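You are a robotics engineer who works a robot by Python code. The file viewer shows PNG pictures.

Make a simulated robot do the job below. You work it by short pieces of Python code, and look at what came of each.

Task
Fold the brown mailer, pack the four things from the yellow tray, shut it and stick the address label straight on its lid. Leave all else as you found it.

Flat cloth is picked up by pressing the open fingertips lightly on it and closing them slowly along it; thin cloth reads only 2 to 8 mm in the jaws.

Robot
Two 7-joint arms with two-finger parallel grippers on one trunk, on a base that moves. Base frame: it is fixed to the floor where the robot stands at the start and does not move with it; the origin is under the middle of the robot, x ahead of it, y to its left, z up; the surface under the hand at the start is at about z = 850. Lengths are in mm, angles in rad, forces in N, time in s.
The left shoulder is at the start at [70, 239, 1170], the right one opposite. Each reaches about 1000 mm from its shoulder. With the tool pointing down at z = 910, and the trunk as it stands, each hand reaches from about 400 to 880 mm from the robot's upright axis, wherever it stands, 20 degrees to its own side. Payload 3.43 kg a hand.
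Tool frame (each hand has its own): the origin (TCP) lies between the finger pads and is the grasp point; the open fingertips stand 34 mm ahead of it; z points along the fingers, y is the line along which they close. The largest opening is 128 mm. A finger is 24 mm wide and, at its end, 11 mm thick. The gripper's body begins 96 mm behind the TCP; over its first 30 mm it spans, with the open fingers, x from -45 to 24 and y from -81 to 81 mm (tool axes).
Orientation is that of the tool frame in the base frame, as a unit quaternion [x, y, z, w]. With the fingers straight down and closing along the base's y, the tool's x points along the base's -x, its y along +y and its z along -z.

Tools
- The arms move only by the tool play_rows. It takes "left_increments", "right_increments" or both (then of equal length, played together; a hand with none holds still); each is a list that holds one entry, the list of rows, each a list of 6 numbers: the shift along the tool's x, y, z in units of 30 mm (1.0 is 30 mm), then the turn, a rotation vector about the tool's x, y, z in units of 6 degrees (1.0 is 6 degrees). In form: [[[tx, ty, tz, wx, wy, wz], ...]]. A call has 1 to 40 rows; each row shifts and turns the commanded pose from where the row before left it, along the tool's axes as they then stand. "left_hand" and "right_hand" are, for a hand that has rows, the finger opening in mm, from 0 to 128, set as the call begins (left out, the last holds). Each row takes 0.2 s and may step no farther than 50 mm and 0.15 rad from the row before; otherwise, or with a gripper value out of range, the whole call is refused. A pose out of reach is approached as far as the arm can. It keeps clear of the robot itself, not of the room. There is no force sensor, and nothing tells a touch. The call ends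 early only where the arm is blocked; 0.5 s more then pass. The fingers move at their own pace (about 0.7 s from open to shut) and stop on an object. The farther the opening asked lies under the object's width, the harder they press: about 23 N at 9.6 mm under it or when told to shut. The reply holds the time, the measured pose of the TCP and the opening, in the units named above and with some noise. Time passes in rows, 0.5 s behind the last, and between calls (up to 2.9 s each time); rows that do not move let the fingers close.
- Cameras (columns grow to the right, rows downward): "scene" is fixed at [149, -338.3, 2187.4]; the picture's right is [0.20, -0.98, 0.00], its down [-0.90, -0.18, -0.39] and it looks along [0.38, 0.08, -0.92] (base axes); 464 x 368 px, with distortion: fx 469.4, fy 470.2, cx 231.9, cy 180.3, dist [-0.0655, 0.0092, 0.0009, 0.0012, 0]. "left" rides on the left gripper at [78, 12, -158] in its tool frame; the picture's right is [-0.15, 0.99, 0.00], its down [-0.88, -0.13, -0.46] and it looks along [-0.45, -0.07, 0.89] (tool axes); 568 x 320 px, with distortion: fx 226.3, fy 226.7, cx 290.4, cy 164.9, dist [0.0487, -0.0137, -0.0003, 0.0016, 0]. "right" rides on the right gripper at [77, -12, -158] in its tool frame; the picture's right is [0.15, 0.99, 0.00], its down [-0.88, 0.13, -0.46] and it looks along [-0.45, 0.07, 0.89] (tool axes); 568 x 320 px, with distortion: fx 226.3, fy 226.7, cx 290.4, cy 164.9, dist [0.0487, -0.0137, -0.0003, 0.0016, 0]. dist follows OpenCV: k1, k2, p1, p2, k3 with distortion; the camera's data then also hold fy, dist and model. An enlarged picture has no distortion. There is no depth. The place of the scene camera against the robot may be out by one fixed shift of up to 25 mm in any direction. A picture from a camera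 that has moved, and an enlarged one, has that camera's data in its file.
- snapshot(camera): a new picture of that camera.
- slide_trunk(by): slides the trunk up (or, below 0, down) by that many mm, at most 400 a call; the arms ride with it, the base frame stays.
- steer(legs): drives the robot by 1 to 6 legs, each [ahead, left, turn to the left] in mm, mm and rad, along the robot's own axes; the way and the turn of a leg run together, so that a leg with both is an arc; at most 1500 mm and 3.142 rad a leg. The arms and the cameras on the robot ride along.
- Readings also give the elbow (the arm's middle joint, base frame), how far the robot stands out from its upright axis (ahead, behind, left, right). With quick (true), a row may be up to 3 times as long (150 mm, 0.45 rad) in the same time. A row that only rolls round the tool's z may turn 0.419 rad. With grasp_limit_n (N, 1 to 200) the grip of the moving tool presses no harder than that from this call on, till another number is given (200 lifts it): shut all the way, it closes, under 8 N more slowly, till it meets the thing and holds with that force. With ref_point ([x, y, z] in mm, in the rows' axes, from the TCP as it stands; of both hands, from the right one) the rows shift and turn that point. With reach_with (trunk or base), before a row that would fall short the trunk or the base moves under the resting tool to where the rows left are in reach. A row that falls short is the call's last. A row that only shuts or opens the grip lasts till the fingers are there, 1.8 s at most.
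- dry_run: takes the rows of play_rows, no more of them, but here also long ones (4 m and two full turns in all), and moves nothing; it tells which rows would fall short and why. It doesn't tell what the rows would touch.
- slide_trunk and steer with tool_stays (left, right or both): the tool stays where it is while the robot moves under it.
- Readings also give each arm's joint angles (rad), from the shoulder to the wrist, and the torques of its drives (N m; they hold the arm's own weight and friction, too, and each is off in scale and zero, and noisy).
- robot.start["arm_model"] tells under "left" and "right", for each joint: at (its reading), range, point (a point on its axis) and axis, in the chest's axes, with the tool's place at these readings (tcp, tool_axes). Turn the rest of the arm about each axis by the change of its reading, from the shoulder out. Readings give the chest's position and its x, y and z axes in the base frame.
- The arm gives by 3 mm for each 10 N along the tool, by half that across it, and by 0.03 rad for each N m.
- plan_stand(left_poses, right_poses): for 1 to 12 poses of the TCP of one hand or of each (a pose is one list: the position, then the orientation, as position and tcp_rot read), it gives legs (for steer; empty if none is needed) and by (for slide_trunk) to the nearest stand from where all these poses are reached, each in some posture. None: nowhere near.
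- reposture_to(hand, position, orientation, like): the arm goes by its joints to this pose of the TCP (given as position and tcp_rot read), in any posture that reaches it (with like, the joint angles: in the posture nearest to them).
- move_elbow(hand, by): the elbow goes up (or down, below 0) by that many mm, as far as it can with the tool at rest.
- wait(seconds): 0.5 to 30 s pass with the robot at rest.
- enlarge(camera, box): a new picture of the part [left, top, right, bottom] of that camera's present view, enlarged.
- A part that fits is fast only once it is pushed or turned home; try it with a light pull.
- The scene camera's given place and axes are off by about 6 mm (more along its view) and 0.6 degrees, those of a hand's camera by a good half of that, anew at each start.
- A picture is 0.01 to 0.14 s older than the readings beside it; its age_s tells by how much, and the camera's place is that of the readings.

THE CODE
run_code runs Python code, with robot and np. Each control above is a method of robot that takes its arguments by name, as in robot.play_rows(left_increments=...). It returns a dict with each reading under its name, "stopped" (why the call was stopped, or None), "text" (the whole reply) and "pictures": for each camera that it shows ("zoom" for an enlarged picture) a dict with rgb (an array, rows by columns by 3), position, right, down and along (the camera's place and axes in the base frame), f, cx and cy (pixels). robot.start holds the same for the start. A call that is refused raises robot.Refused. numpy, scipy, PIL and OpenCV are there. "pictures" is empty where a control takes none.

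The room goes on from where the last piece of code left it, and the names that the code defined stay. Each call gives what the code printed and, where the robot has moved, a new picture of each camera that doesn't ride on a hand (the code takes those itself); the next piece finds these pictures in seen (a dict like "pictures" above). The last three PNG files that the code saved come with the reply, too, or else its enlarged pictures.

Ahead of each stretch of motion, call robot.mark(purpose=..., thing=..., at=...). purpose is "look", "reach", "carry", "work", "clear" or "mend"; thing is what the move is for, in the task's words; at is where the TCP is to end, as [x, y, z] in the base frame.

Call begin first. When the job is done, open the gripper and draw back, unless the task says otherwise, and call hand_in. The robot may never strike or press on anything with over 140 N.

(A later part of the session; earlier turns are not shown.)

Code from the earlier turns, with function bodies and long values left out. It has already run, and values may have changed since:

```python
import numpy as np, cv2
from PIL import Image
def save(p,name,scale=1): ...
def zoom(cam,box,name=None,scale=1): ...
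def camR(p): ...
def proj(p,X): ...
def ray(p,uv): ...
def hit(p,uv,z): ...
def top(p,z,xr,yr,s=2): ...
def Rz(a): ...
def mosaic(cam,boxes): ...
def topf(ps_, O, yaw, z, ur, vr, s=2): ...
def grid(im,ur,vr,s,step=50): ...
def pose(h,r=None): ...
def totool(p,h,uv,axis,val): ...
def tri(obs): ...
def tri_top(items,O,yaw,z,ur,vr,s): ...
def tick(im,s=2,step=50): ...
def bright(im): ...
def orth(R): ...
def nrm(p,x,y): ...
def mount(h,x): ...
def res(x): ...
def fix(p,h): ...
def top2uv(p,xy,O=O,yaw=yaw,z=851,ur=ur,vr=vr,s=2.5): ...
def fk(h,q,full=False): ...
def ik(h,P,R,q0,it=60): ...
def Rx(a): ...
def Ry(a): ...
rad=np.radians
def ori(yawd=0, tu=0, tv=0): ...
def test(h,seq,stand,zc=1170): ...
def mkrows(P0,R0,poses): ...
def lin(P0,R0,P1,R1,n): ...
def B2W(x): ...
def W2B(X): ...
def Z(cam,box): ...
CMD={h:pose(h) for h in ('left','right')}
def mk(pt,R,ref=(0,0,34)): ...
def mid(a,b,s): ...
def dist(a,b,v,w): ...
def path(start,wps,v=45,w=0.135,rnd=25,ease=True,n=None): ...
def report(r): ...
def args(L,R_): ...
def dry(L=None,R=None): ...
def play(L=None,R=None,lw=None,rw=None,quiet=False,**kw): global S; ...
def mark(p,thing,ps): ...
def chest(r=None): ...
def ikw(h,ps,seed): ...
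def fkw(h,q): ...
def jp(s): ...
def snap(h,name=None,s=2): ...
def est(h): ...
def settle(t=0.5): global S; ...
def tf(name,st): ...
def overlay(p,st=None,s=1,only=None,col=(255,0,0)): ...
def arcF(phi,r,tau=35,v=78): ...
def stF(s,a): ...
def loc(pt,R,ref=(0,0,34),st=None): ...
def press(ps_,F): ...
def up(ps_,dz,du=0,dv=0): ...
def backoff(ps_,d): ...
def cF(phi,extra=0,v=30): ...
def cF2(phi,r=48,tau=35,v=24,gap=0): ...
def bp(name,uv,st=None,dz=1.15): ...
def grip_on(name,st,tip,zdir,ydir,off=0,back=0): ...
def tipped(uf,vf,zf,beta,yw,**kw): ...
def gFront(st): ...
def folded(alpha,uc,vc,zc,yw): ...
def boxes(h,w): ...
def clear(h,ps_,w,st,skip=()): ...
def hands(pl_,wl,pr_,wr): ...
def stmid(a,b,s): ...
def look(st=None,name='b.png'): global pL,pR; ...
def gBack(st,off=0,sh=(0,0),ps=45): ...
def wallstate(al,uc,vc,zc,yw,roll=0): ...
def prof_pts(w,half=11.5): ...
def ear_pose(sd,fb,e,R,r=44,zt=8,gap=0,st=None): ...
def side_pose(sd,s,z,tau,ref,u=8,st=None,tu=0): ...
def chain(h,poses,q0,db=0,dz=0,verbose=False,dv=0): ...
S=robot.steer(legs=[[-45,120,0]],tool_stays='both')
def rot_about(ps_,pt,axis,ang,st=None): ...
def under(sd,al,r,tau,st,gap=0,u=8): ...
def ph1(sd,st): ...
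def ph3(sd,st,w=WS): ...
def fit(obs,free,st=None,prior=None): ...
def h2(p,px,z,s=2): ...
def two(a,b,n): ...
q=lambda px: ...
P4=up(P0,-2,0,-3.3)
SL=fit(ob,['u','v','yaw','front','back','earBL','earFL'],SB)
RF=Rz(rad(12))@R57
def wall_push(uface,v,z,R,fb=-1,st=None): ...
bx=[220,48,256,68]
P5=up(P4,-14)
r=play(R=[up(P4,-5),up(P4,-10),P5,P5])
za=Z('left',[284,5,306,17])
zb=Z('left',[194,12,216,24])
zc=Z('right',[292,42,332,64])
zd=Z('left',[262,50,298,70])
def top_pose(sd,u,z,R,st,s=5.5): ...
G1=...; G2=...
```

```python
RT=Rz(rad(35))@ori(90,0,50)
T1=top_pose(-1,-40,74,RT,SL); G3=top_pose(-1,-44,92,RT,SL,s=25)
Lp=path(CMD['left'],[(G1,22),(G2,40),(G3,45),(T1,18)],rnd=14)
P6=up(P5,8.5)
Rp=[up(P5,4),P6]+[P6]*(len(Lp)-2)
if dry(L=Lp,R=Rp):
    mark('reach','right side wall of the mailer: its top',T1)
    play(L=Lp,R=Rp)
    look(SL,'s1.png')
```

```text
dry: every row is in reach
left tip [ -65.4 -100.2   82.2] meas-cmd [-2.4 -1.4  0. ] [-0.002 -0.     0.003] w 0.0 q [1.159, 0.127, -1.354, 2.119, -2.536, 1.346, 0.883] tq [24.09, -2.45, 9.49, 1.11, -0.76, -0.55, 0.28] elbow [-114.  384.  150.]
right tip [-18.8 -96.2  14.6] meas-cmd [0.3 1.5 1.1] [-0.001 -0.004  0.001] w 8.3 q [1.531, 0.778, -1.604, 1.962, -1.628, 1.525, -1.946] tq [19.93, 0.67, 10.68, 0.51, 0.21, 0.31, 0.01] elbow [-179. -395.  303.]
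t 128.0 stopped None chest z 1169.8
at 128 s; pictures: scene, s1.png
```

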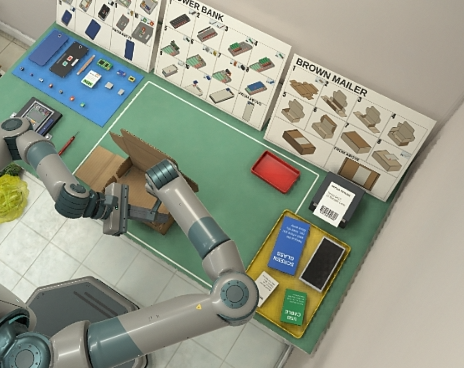

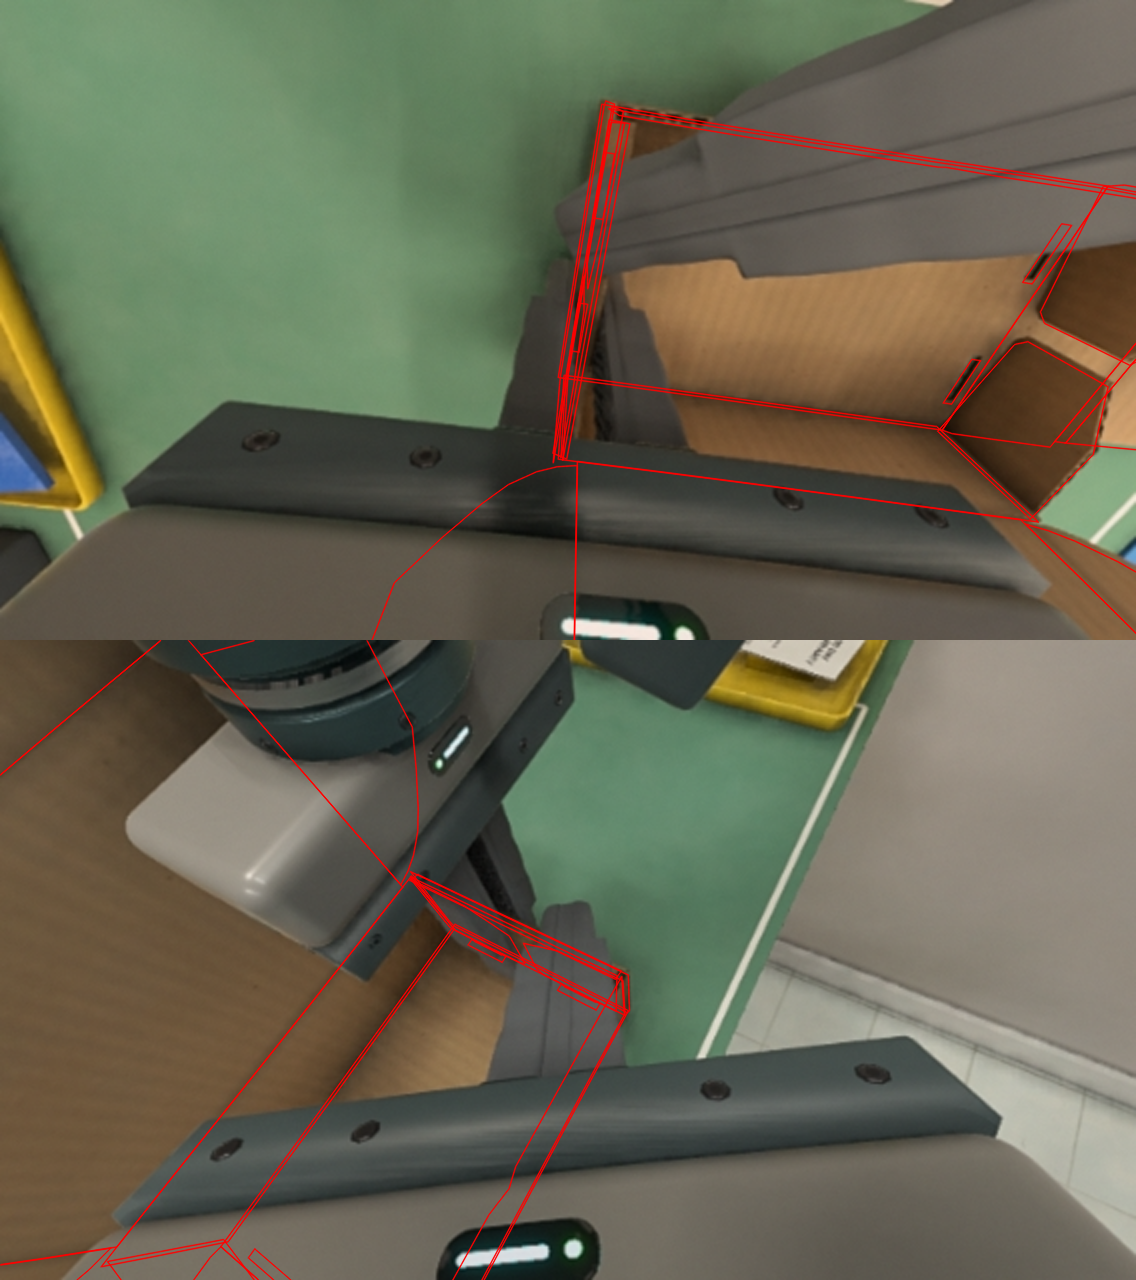

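```python
za=Z('right',[250,40,410,150]); im=overlay(za,SL,2,only=('outR','stripR','inR'))
def draw_tip(im,p,ps_,w=0,s=2,col=(0,255,255)):
    X=prof_pts(w)@ps_[1].T+ps_[0]
    for uv in (proj(p,X)+.5)*s-.5: cv2.circle(im,tuple(uv.astype(int)),3,col,-1)
    E=np.array([[-11,-6.5,33.5],[-11,6.5,33.5]])@ps_[1].T+ps_[0]; uv=((proj(p,E)+.5)*s-.5).astype(int); cv2.line(im,tuple(uv[0]),tuple(uv[1]),(255,255,0),1)
    return im
Image.fromarray(draw_tip(im,za,CMD['left'])).save('t2.png')
```

```text
at 128 s; pictures: t2.png
```

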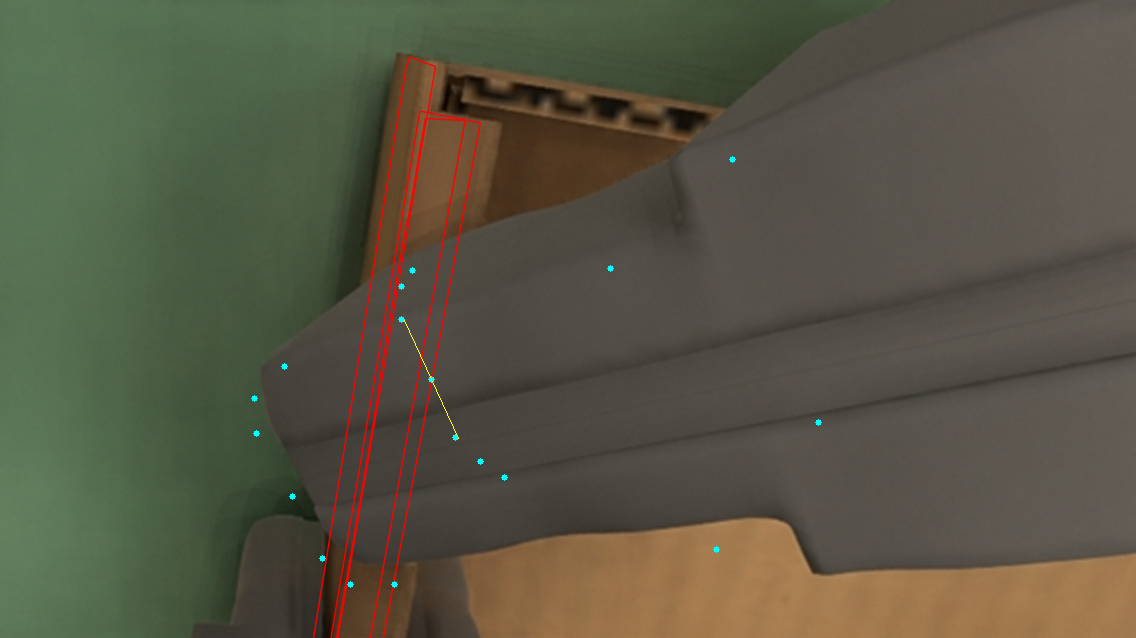

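```python
T2=top_pose(-1,-40,66,RT,SL); T3=press(top_pose(-1,-40,63.7,RT,SL),32)
mark('work','right side wall of the mailer: press its top down',T3)
play(R=[P6],rw=0,grasp_limit_n=7,quiet=True)
r=play(L=path(CMD['left'],[(T2,6),(T3,3.5)],rnd=0)+[T3])
print(r['text'][:150])
za=Z('right',[292,42,332,64]); zb=Z('left',[205,120,285,175]); two(za,zb,'t2.png') if za['rgb'].shape[1]==zb['rgb'].shape[1] else print(za['rgb'].shape,zb['rgb'].shape)
```

```text
left tip [ -62.5 -101.9   74.9] meas-cmd [-0.9 -0.6  9.2] [-0.022 -0.013 -0.004] w 0.0 q [1.134, 0.136, -1.363, 2.112, -2.574, 1.312, 0.873] tq [15.37, 3.15, -0.24, -4.18, 1.69, 2.65, 0.11] elbow [-121.  388.  145.]
right tip [-19.4 -95.4  13.9] meas-cmd [-0.4  2.4  0.4] [-0.005 -0.007  0.001] w 9.1 q [1.529, 0.777, -1.606, 1.958, -1.632, 1.524, -1.948] tq [20.55, -0.18, 10.73, 1.39, 0.56, 0.78, 0.23] elbow [-180. -394.  304.]
t 129.9 stopped None chest z 1170.8
time_s: 129.9
left_position: [518.7, -41.1, 946.6]
left_tcp_rot: [0.705, -0.561, 0.339, 0.271]
left_width: 0.0
left_joint angles: [1.134, 0.136, -1.36
at 130 s; pictures: scene, t2.png
```

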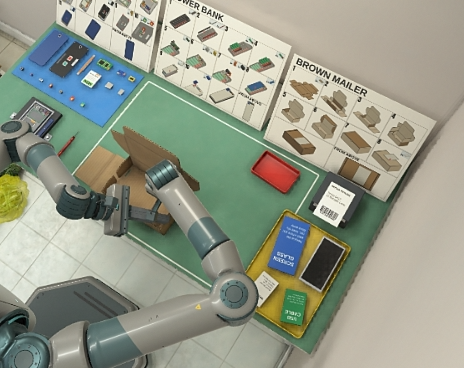

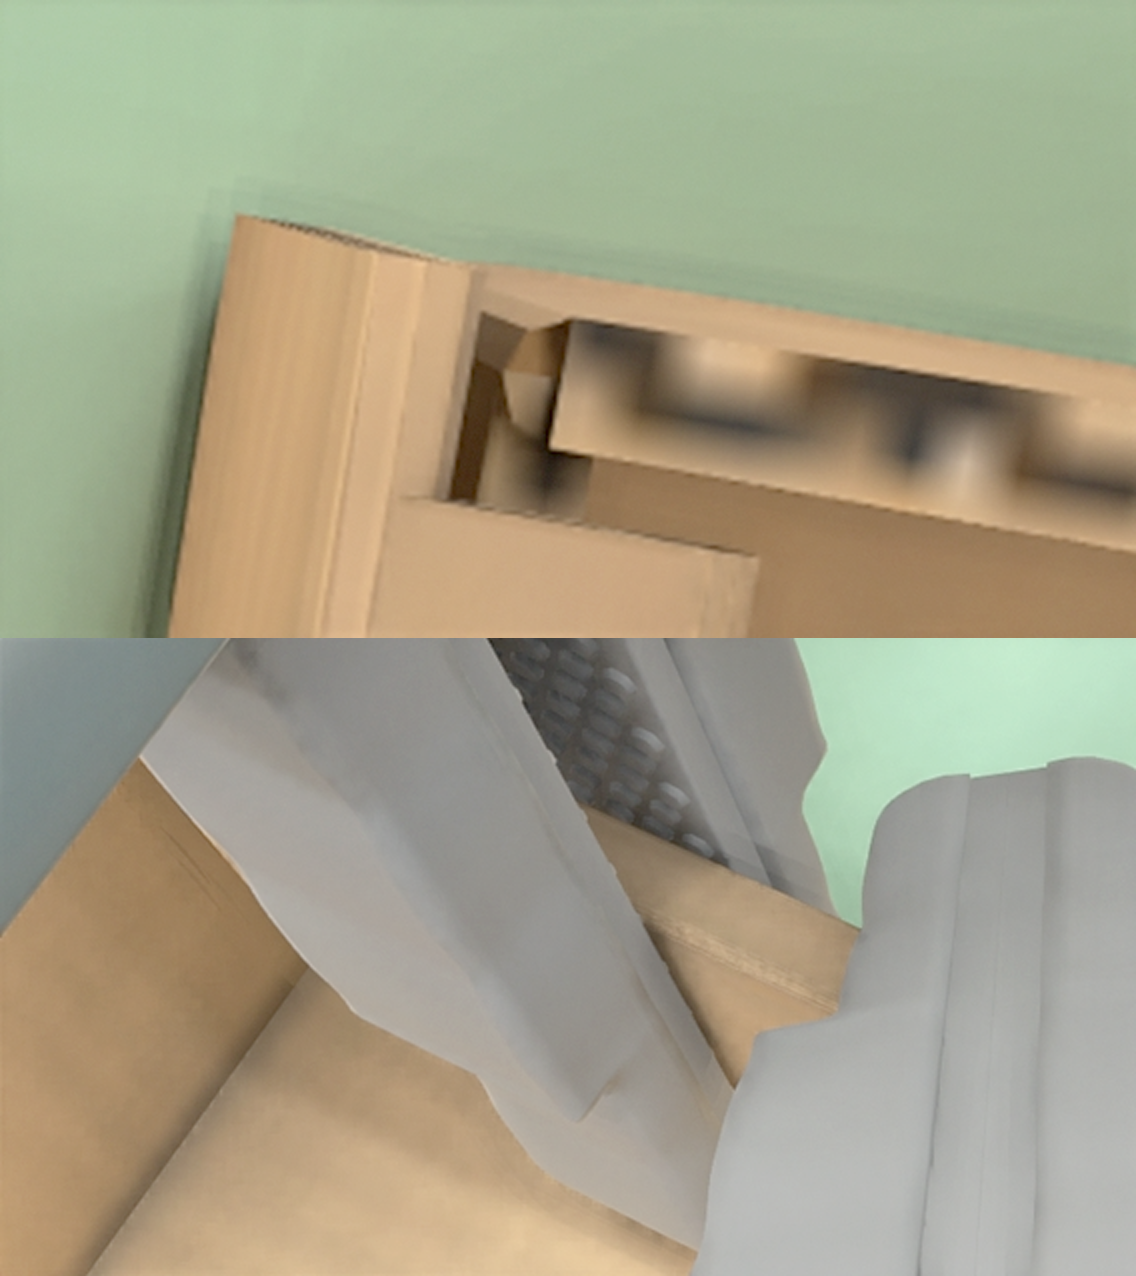

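```python
SL.update(stripR=90,inR=90)
H1=top_pose(-1,-42,88,RT,SL,s=14); H2=loc([-62,40,112],Rz(rad(8))@ori(90,0,48),st=SL); H3=loc([-35,205,96],ori(35,0,45),st=SL); H4=side_pose(1,-162,40,45,(0,0,34),8,SL); H5=side_pose(1,-152,12,45,(0,0,34),8,SL)
Lp=path(CMD['left'],[(H1,22),(H2,48),(H3,48),(H4,45),(H5,20)],rnd=25,w=0.14)
n=len(Lp); RH=CMD['right']; ROLL=6
angs=[ROLL*np.clip((i-(n-8))/5,0,1) for i in range(n)]
Rp=[rot_about(RH,(0,-108.9,0),(1,0,0),a,SL) for a in angs]
def rolled(st,a): 
    s=dict(st,roll=a); s['z']=1.2+108.9*np.sin(rad(a)); return s
print(n,[clear('left',p,0,rolled(SL,a))[0] for p,a in zip(Lp,angs)])
print(chain('left',Lp+ph1(1,SL)+ph3(1,SL),S['left_joint angles']))
print(min(hands(a,0,b,9) for a,b in zip(Lp,Rp)))
dry(L=Lp,R=Rp)
```

```text
19 [(-0.3, 'tip+', 'inR'), (21.3, 'tip+', 'inR'), (28.4, 'tip+', 'front'), (32.3, 'tip+', 'front'), (36.5, 'tip+', 'front'), (36.0, 'tip+', 'front'), (33.1, 'tip+', 'front'), (31.6, 'tip+', 'front'), (39.2, 'tip+', 'earFL'), (51.9, 'tip-', 'earFL'), (65.8, 'tip-', 'earFL'), (80.2, 'tip-', 'earFL'), (71.4, 'tip+', 'inL'), (54.2, 'tip+', 'inL'), (35.9, 'tip+', 'inL'), (25.7, 'tip+', 'inL'), (20.1, 'tip-', 'inL'), (11.9, 'tip+', 'table'), (4.2, 'tip+', 'table')]
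(0.0, 0.31, 152, 392, array([ 1.5594463 ,  0.22060273, -1.60619545,  1.68032888, -1.58389481,
        1.53406339, -1.69497203]))
(17.4, 'tip-', 'shank-')
dry: every row is in reach
at 130 s; pictures: scene
```

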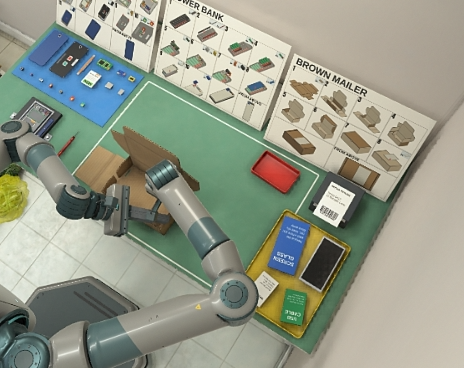

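```python
mark('reach','left side wall of the mailer',H5)
play(L=Lp,R=Rp,grasp_limit_n=15)
look(rolled(SL,ROLL),'s1.png')
za=Z('right',[292,42,332,64]); save(za,'t2.png',2)
```

```text
left tip [-17.6 267.7  13.4] meas-cmd [-1.9 -1.1  1.4] [-0.    -0.003  0.001] w 0.0 q [1.068, 0.944, -1.182, 1.871, -1.29, 1.056, -2.433] tq [22.6, 5.83, 9.08, 0.6, 0.33, -0.5, 0.31] elbow [-263.  695.  199.]
right tip [-20.3 -98.3  13.8] meas-cmd [-1.2  0.9  0.1] [-0.002 -0.002  0.   ] w 9.0 q [1.499, 0.846, -1.566, 1.967, -1.593, 1.447, -2.016] tq [21.11, 1.66, 14.12, 1.13, -0.22, 0.18, 0.0] elbow [-199. -416.  298.]
t 135.2 stopped None chest z 1168.1
at 135 s; pictures: scene, s1.png, t2.png
```

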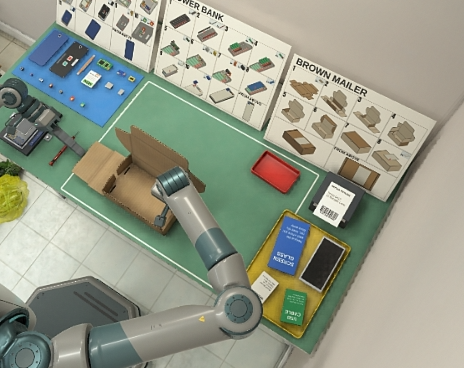

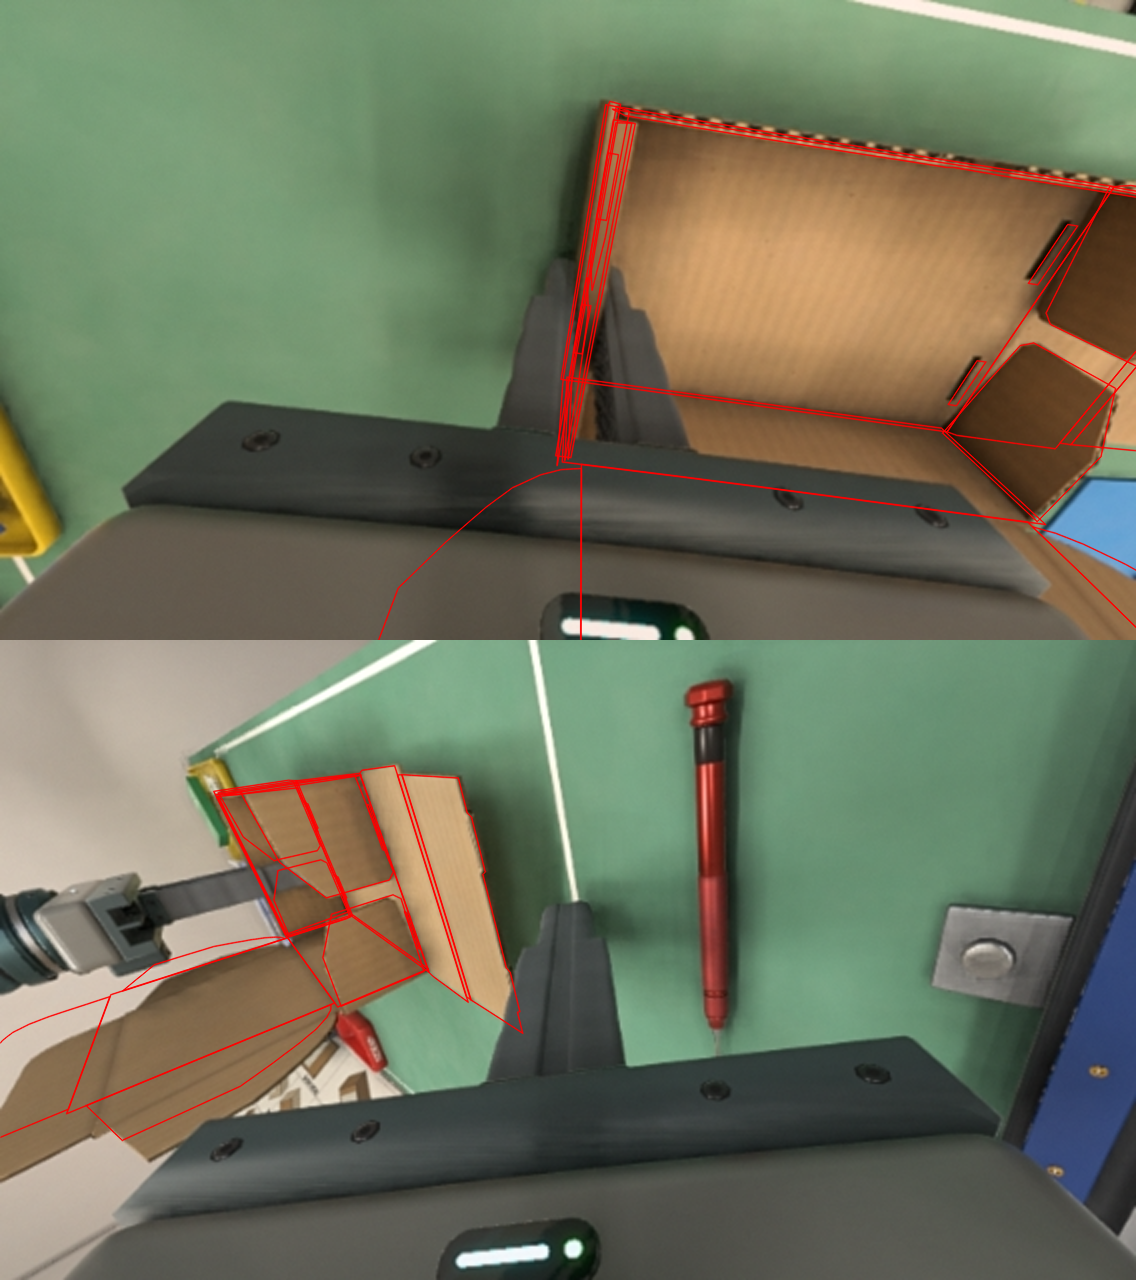

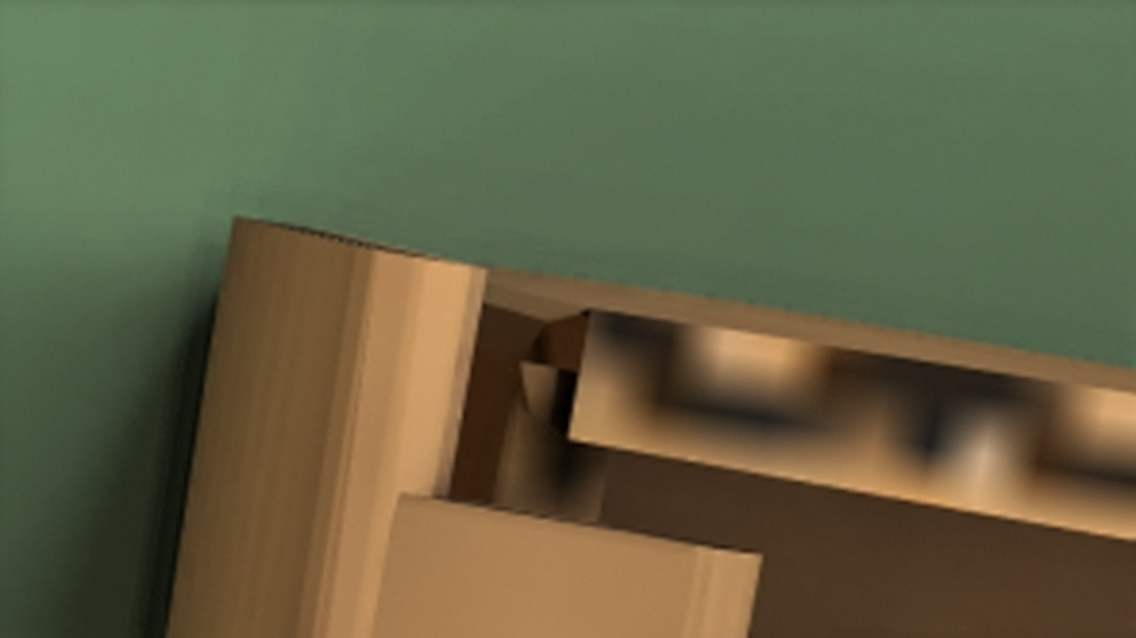

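```python
za=Z('left',[100,66,140,88]); zb=Z('left',[120,70,230,132]); two(za,zb,'t2.png')
zc=Z('left',[0,100,260,290]); Image.fromarray(overlay(zc,rolled(SL,ROLL),2)).save('t3.png')
```

```text
at 135 s; pictures: t2.png, t3.png
```

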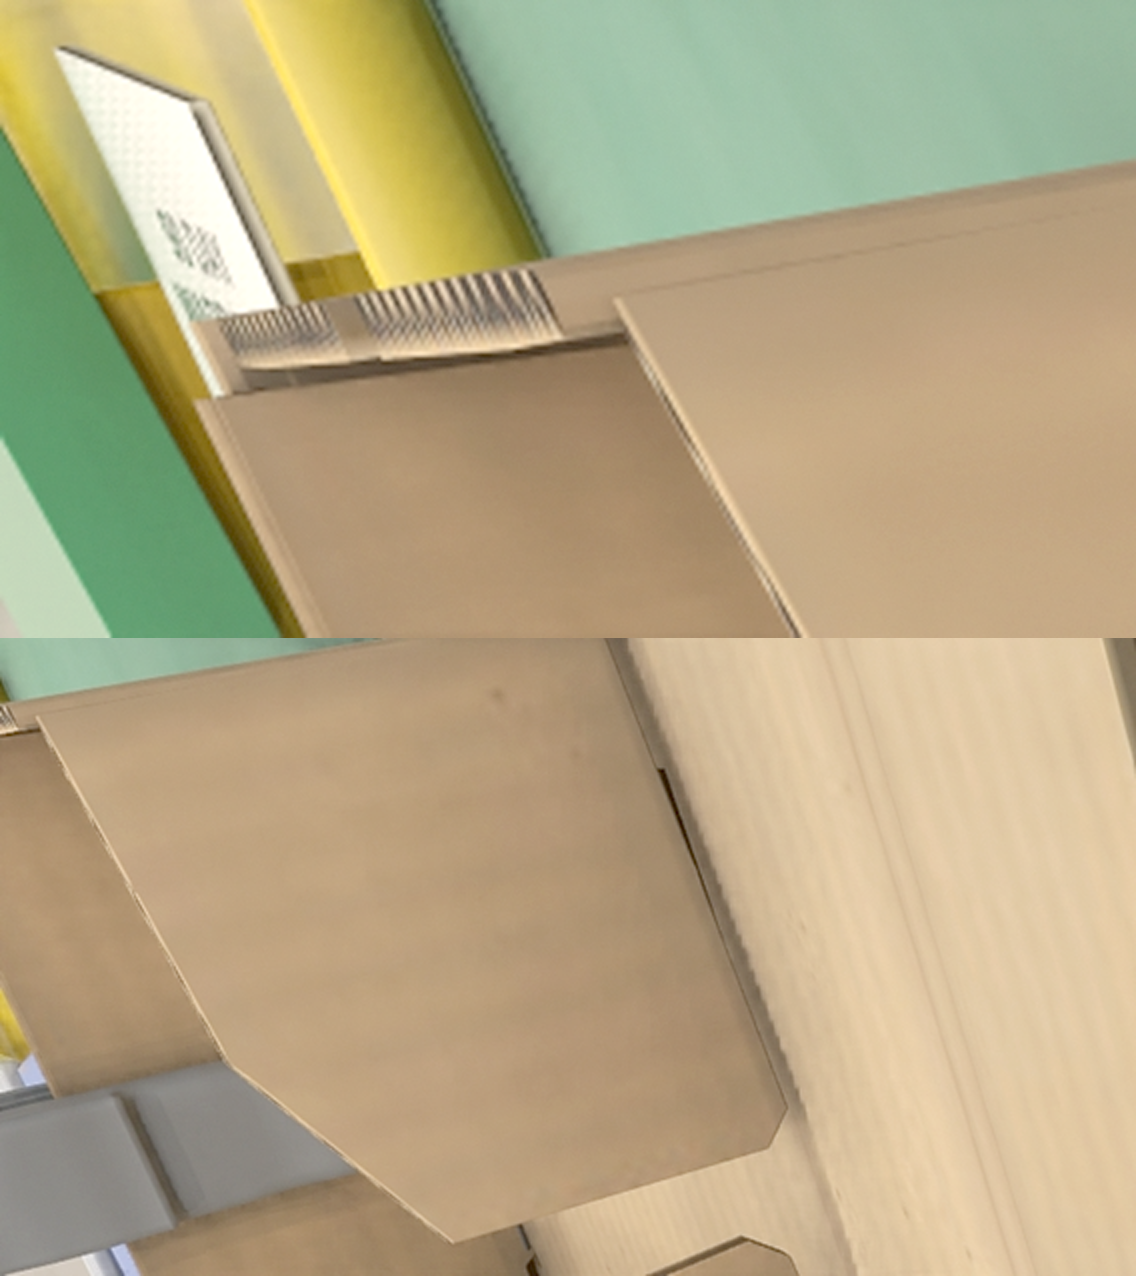

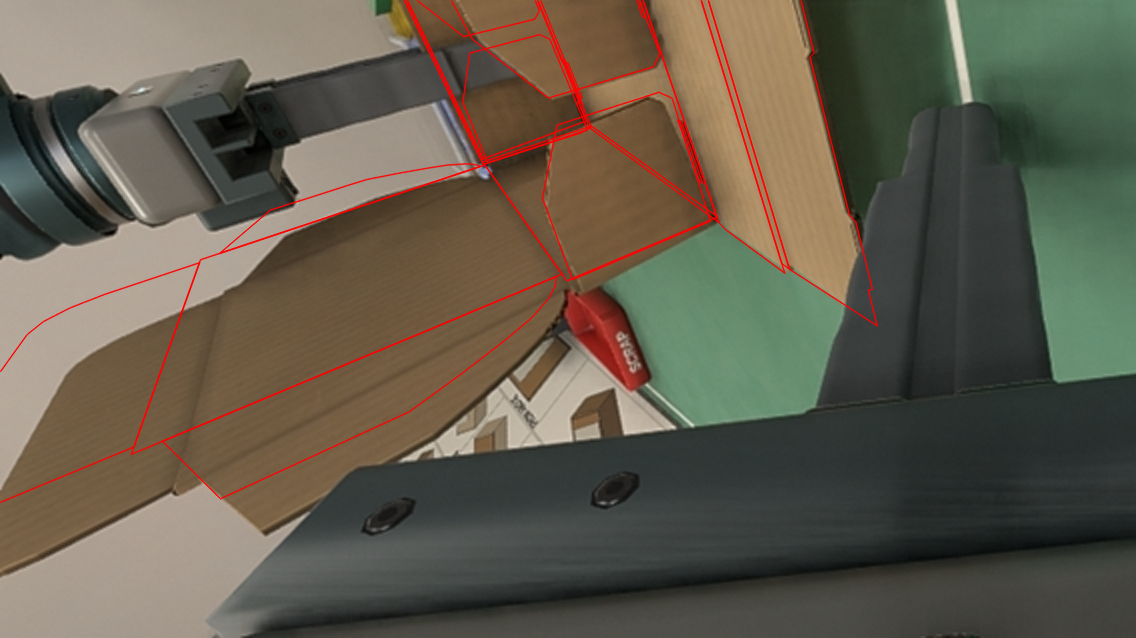

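```python
ob=[(zc,2,'back',(128.7,104.7),(582,291),0),(zc,2,'lid',(258,96.7),(174,493),0),(zc,2,'flapL',(232,150.3),(265,533),0),(zc,2,'lid',(258,-96.7),(222,293),0),(zc,2,'earBL',(110.7,166.3),(553,148),0),(zc,2,'earBL',(124.5,141.7),(545,200),0),(zc,2,'outL',(67.4,170.7),(783,271))]
S2=fit(ob,['back','lid','earBL','flapL','u','v'],rolled(SL,ROLL),prior=dict(u=.5,v=.5))
za=Z('left',[160,118,190,135]); zb=Z('left',[125,140,165,163]); two(za,zb,'t2.png')
```

```text
{'back': 86.0, 'lid': -2.8, 'earBL': 77.8, 'flapL': -1.5, 'u': -26.6, 'v': 9.1} res mm [-4.7 -0.3 -0.7  0.9 -2.   2.4  2.2 -2.2  0.2 -3.1 -0.9  5.1  0.3  0.4]
at 135 s; pictures: t2.png
```

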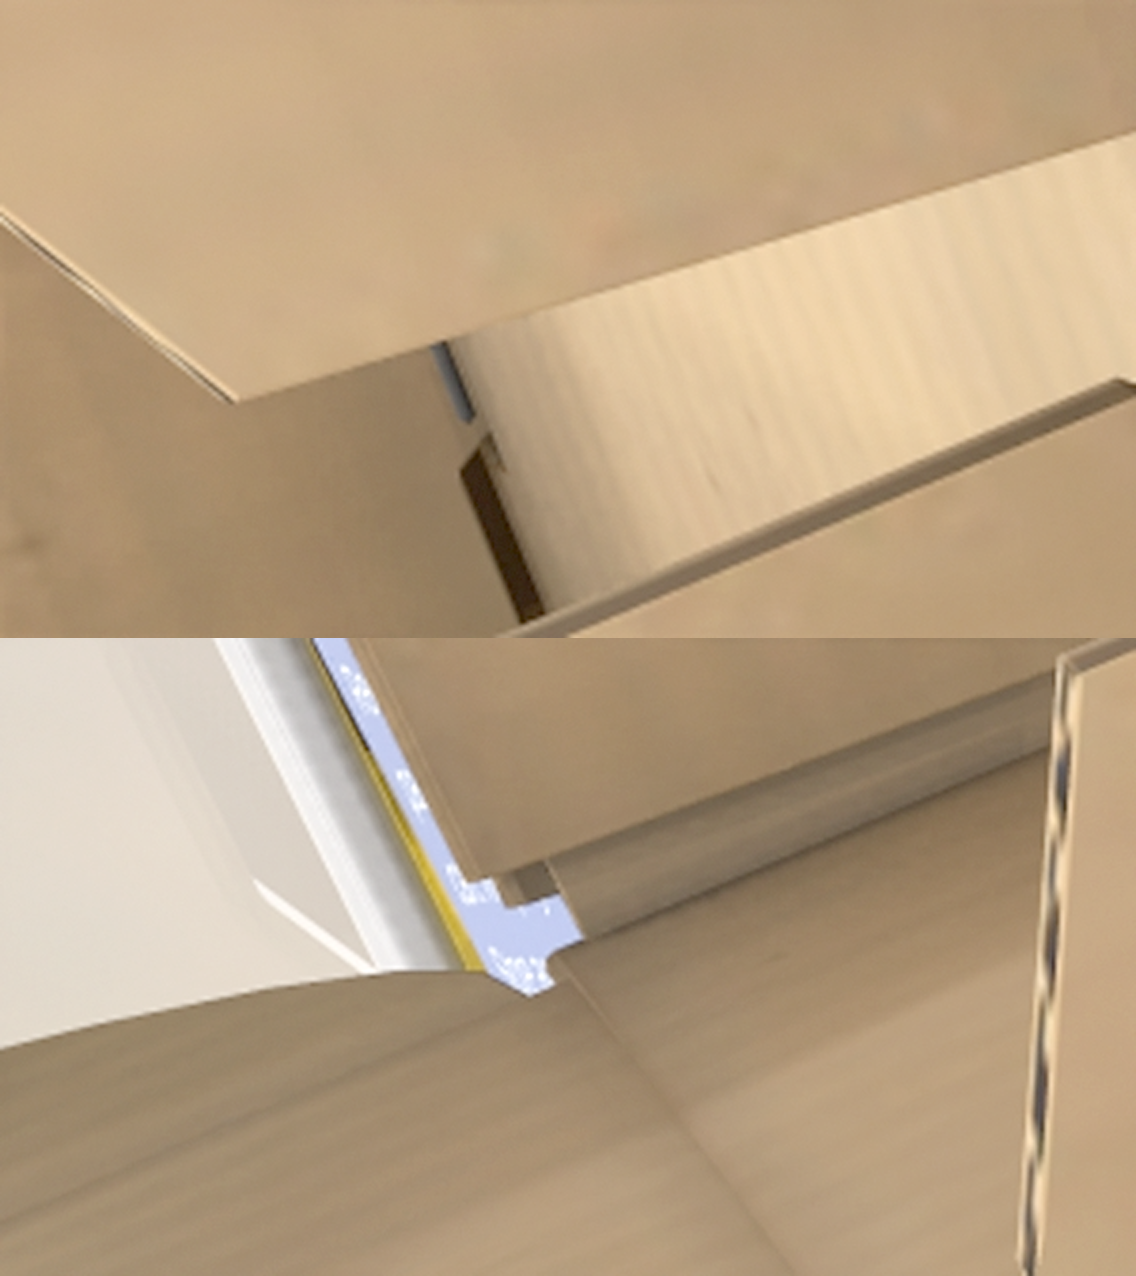

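```python
SL.update(back=85,lid=-4,earBL=78)
p1=ph1(1,SL)
Lp=path(CMD['left'],[(p1[0],15)]+[(p,17) for p in p1[1:]],rnd=8)
n=len(Lp); print(n,[W2B(p[0]+34*p[1][:,2]).round().tolist() for p in Lp])
angs=[ROLL*(1-np.clip((i-2)/4,0,1)) for i in range(n)]
Rp=[rot_about(RH,(0,-108.9,0),(1,0,0),a,SL) for a in angs]
mark('work','left side wall of the mailer: fold up',Lp[-1])
play(L=Lp,R=Rp)
look(dict(SL,outL=60),'s1.png')
```

```text
9 [[-16.0, 263.0, 13.0], [-16.0, 249.0, 15.0], [-16.0, 235.0, 18.0], [-16.0, 226.0, 31.0], [-16.0, 217.0, 46.0], [-16.0, 203.0, 57.0], [-17.0, 186.0, 62.0], [-17.0, 169.0, 62.0], [-17.0, 162.0, 62.0]]
left tip [-16.4 162.2  61.3] meas-cmd [ 0.4  0.  -0.3] [ 0.003 -0.003  0.001] w 0.0 q [1.042, 0.806, -1.134, 1.895, -1.253, 0.906, -2.36] tq [22.84, 3.43, 9.44, 1.2, 0.62, -0.73, 0.25] elbow [-230.  652.  168.]
right tip [-19.6 -97.6  13.4] meas-cmd [-0.4  0.2 -0.1] [-0.002 -0.    -0.001] w 9.0 q [1.527, 0.785, -1.599, 1.963, -1.628, 1.527, -1.95] tq [20.5, 0.01, 13.65, 0.62, -0.06, -0.53, 0.13] elbow [-183. -396.  303.]
t 137.3 stopped None chest z 1167.6
at 137 s; pictures: scene, s1.png
```

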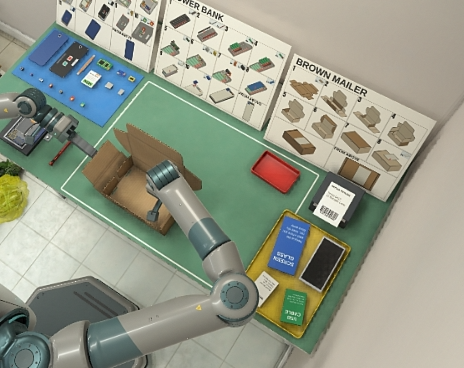

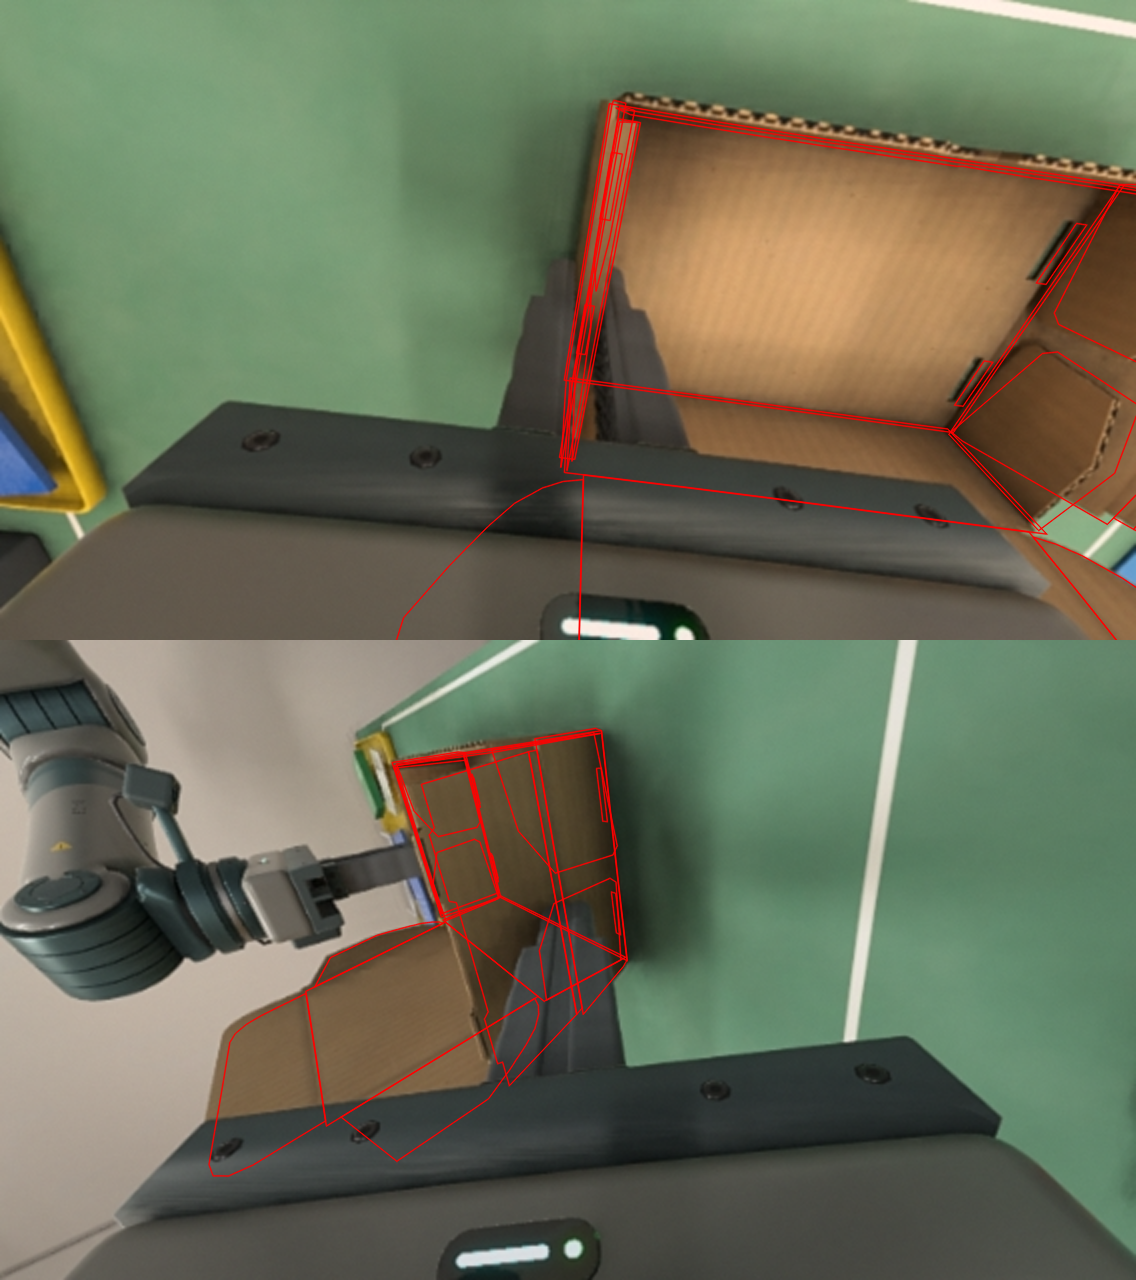

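```python
p3=ph3(1,SL)
Lp=path(CMD['left'],[(p,13) for p in p3],rnd=6,w=0.11)
print(len(Lp),min(hands(p,46,CMD['right'],9) for p in Lp),min(clear('left',p,46,SL,skip=('outL','inL','stripL','earFL','earBL'))[0] for p in Lp))
mark('work','left side wall of the mailer: roll over the ears',Lp[-1])
play(L=Lp,lw=46)
look(dict(SL,outL=90,stripL=60,inL=75,earFL=90,earBL=90),'s1.png')
```

```text
15 (55.8, 'body', 'body') (30.7, 'tip+', 'floor')
left tip [-17.1  93.6  34.7] meas-cmd [ 0.2 -0.8  1.7] [ 0.001 -0.006 -0.001] w 46.5 q [1.552, 0.225, -1.58, 1.714, -1.602, 1.559, -1.667] tq [27.53, -1.08, 8.97, -1.47, -0.18, -0.08, 0.25] elbow [-83. 428. 309.]
right tip [-19.3 -97.9  15.5] meas-cmd [-0.  -0.2  2. ] [ 0.     0.    -0.001] w 9.0 q [1.524, 0.785, -1.6, 1.963, -1.63, 1.527, -1.95] tq [20.28, -0.5, 11.4, 1.16, 0.06, -0.17, 0.1] elbow [-180. -395.  303.]
t 140.8 stopped None chest z 1170.7
at 141 s; pictures: scene, s1.png
```

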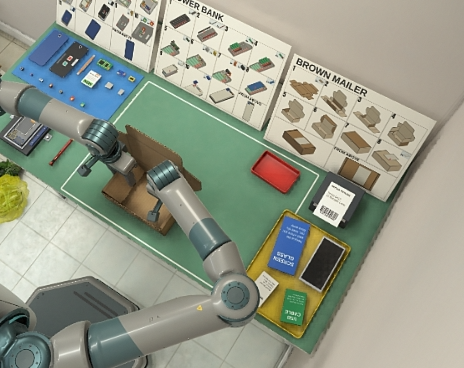

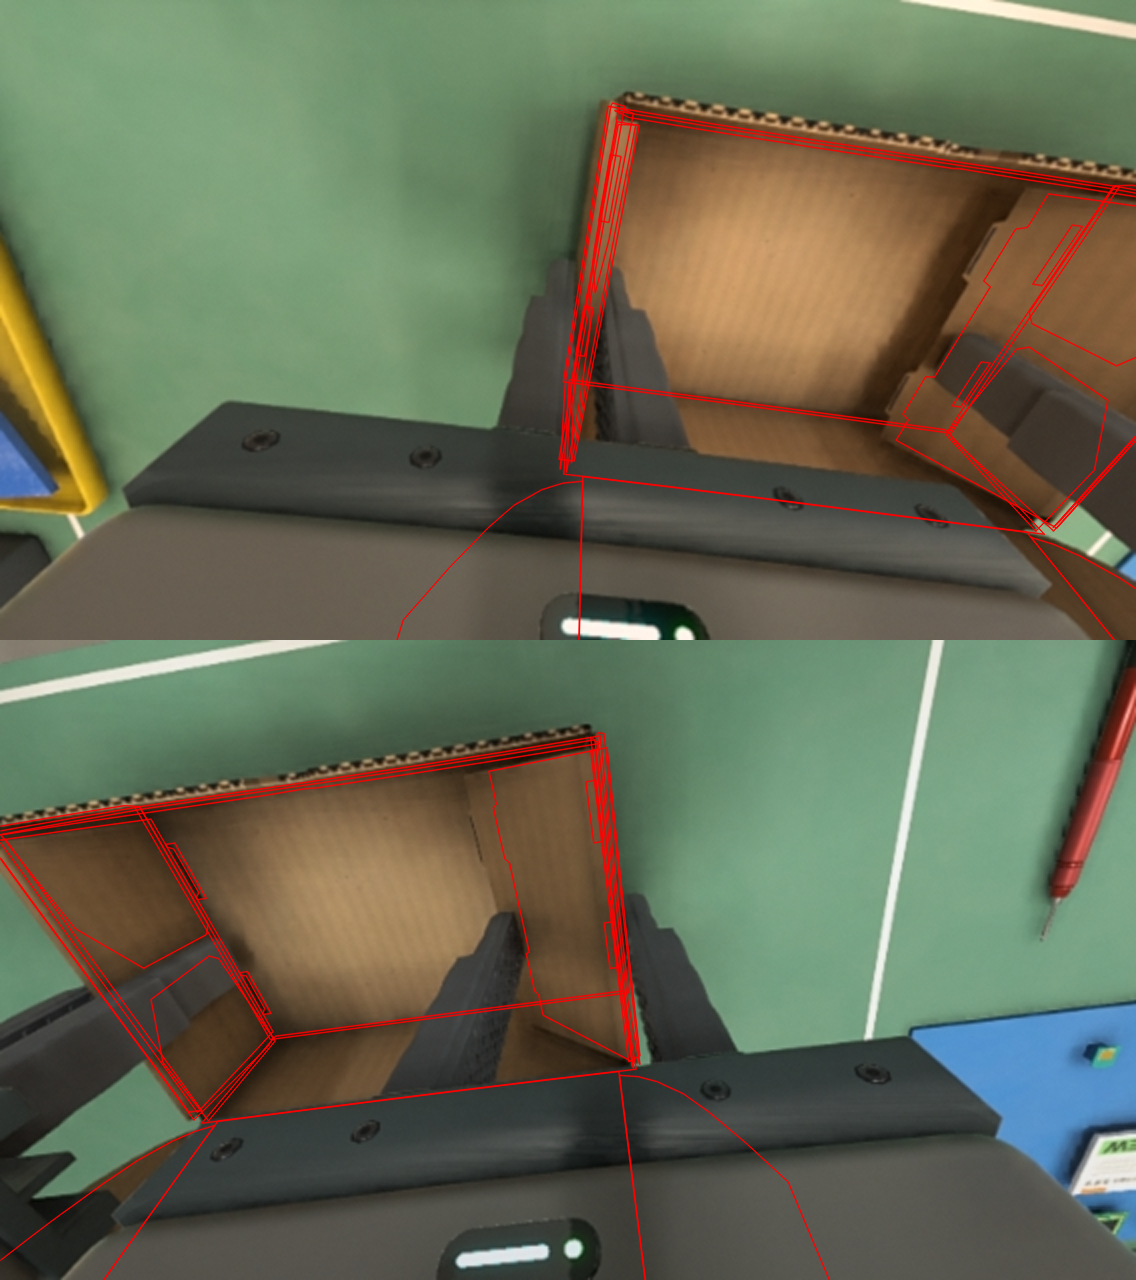

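```python
za=Z('left',[66,100,126,134]); zb=Z('left',[100,162,155,193]); two(za,zb,'t2.png')
zc=Z('left',[270,36,326,68]); zd=Z('right',[292,42,332,64]); two(zc,zd,'t3.png')
print(W2B(za['position']))
```

```text
[-94.76623894 108.46977155 228.23365735]
at 141 s; pictures: t2.png, t3.png
```

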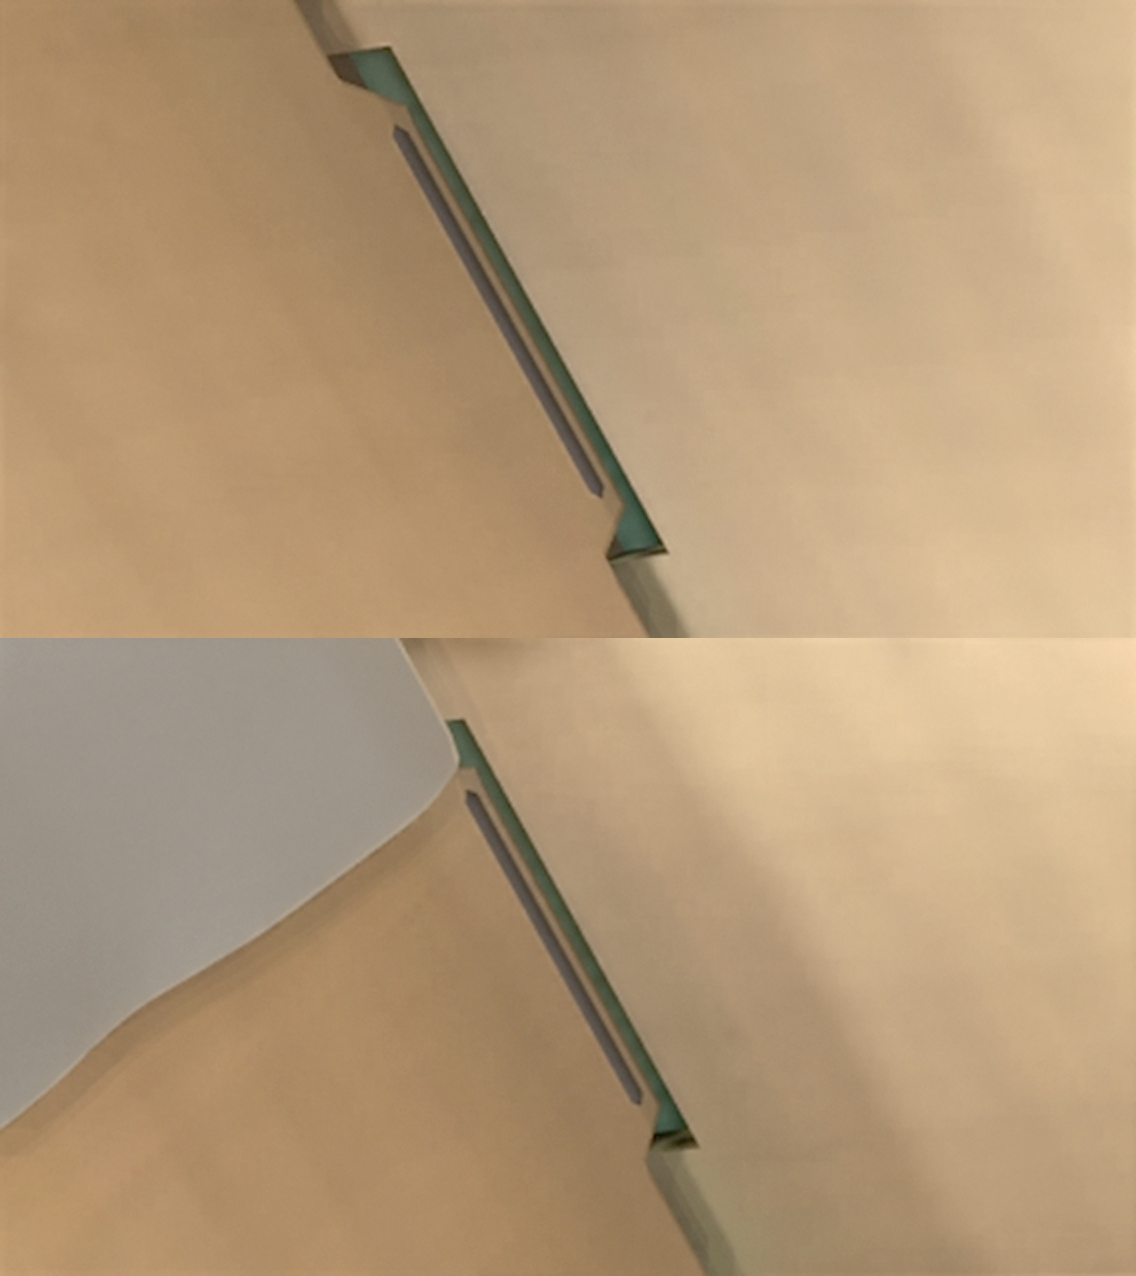

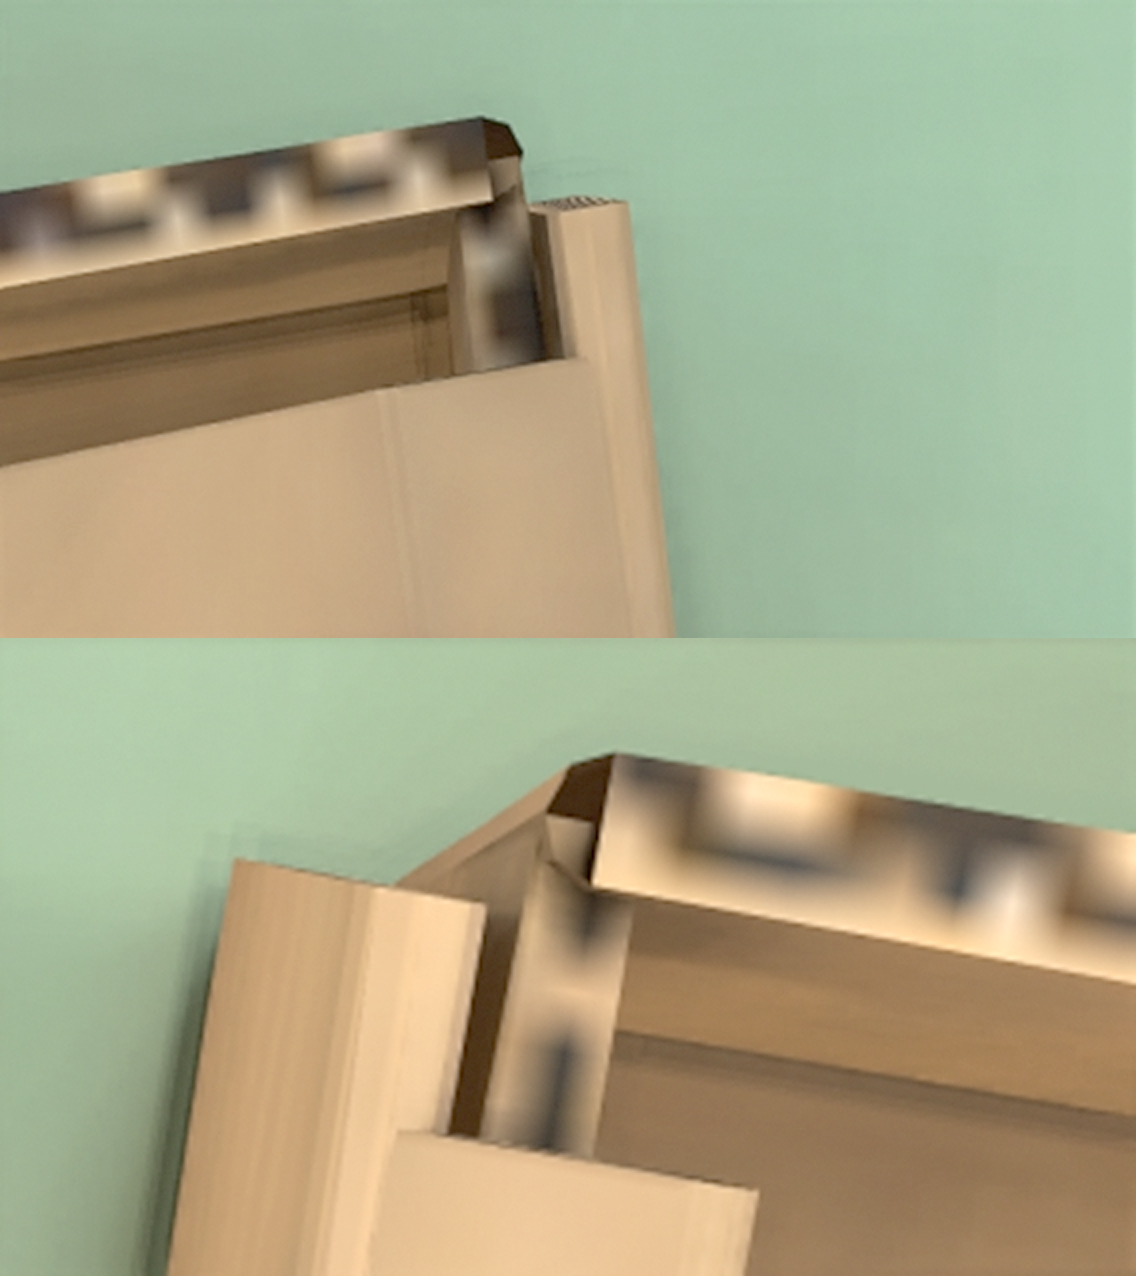

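```python
for n,px in dict(n1=(390,46),n2=(668,552),t1=(408,103),t2=(622,503),w1=(342,79),w2=(607,556),farbot=(352,55),c1=(396,125),c2=(601,497)).items(): print(n,h2(za,px,2.36).round(2))
```

```text
n1 [-75.23 -90.62   2.36]
n2 [-47.68 -90.86   2.36]
t1 [-72.38 -91.32   2.36]
t2 [-50.64 -91.85   2.36]
w1 [-74.05 -93.99   2.36]
w2 [-47.98 -94.24   2.36]
farbot [-75.11 -92.79   2.36]
c1 [-71.43 -92.56   2.36]
c2 [-51.13 -92.78   2.36]
at 141 s; pictures: none, as the robot has not moved
```

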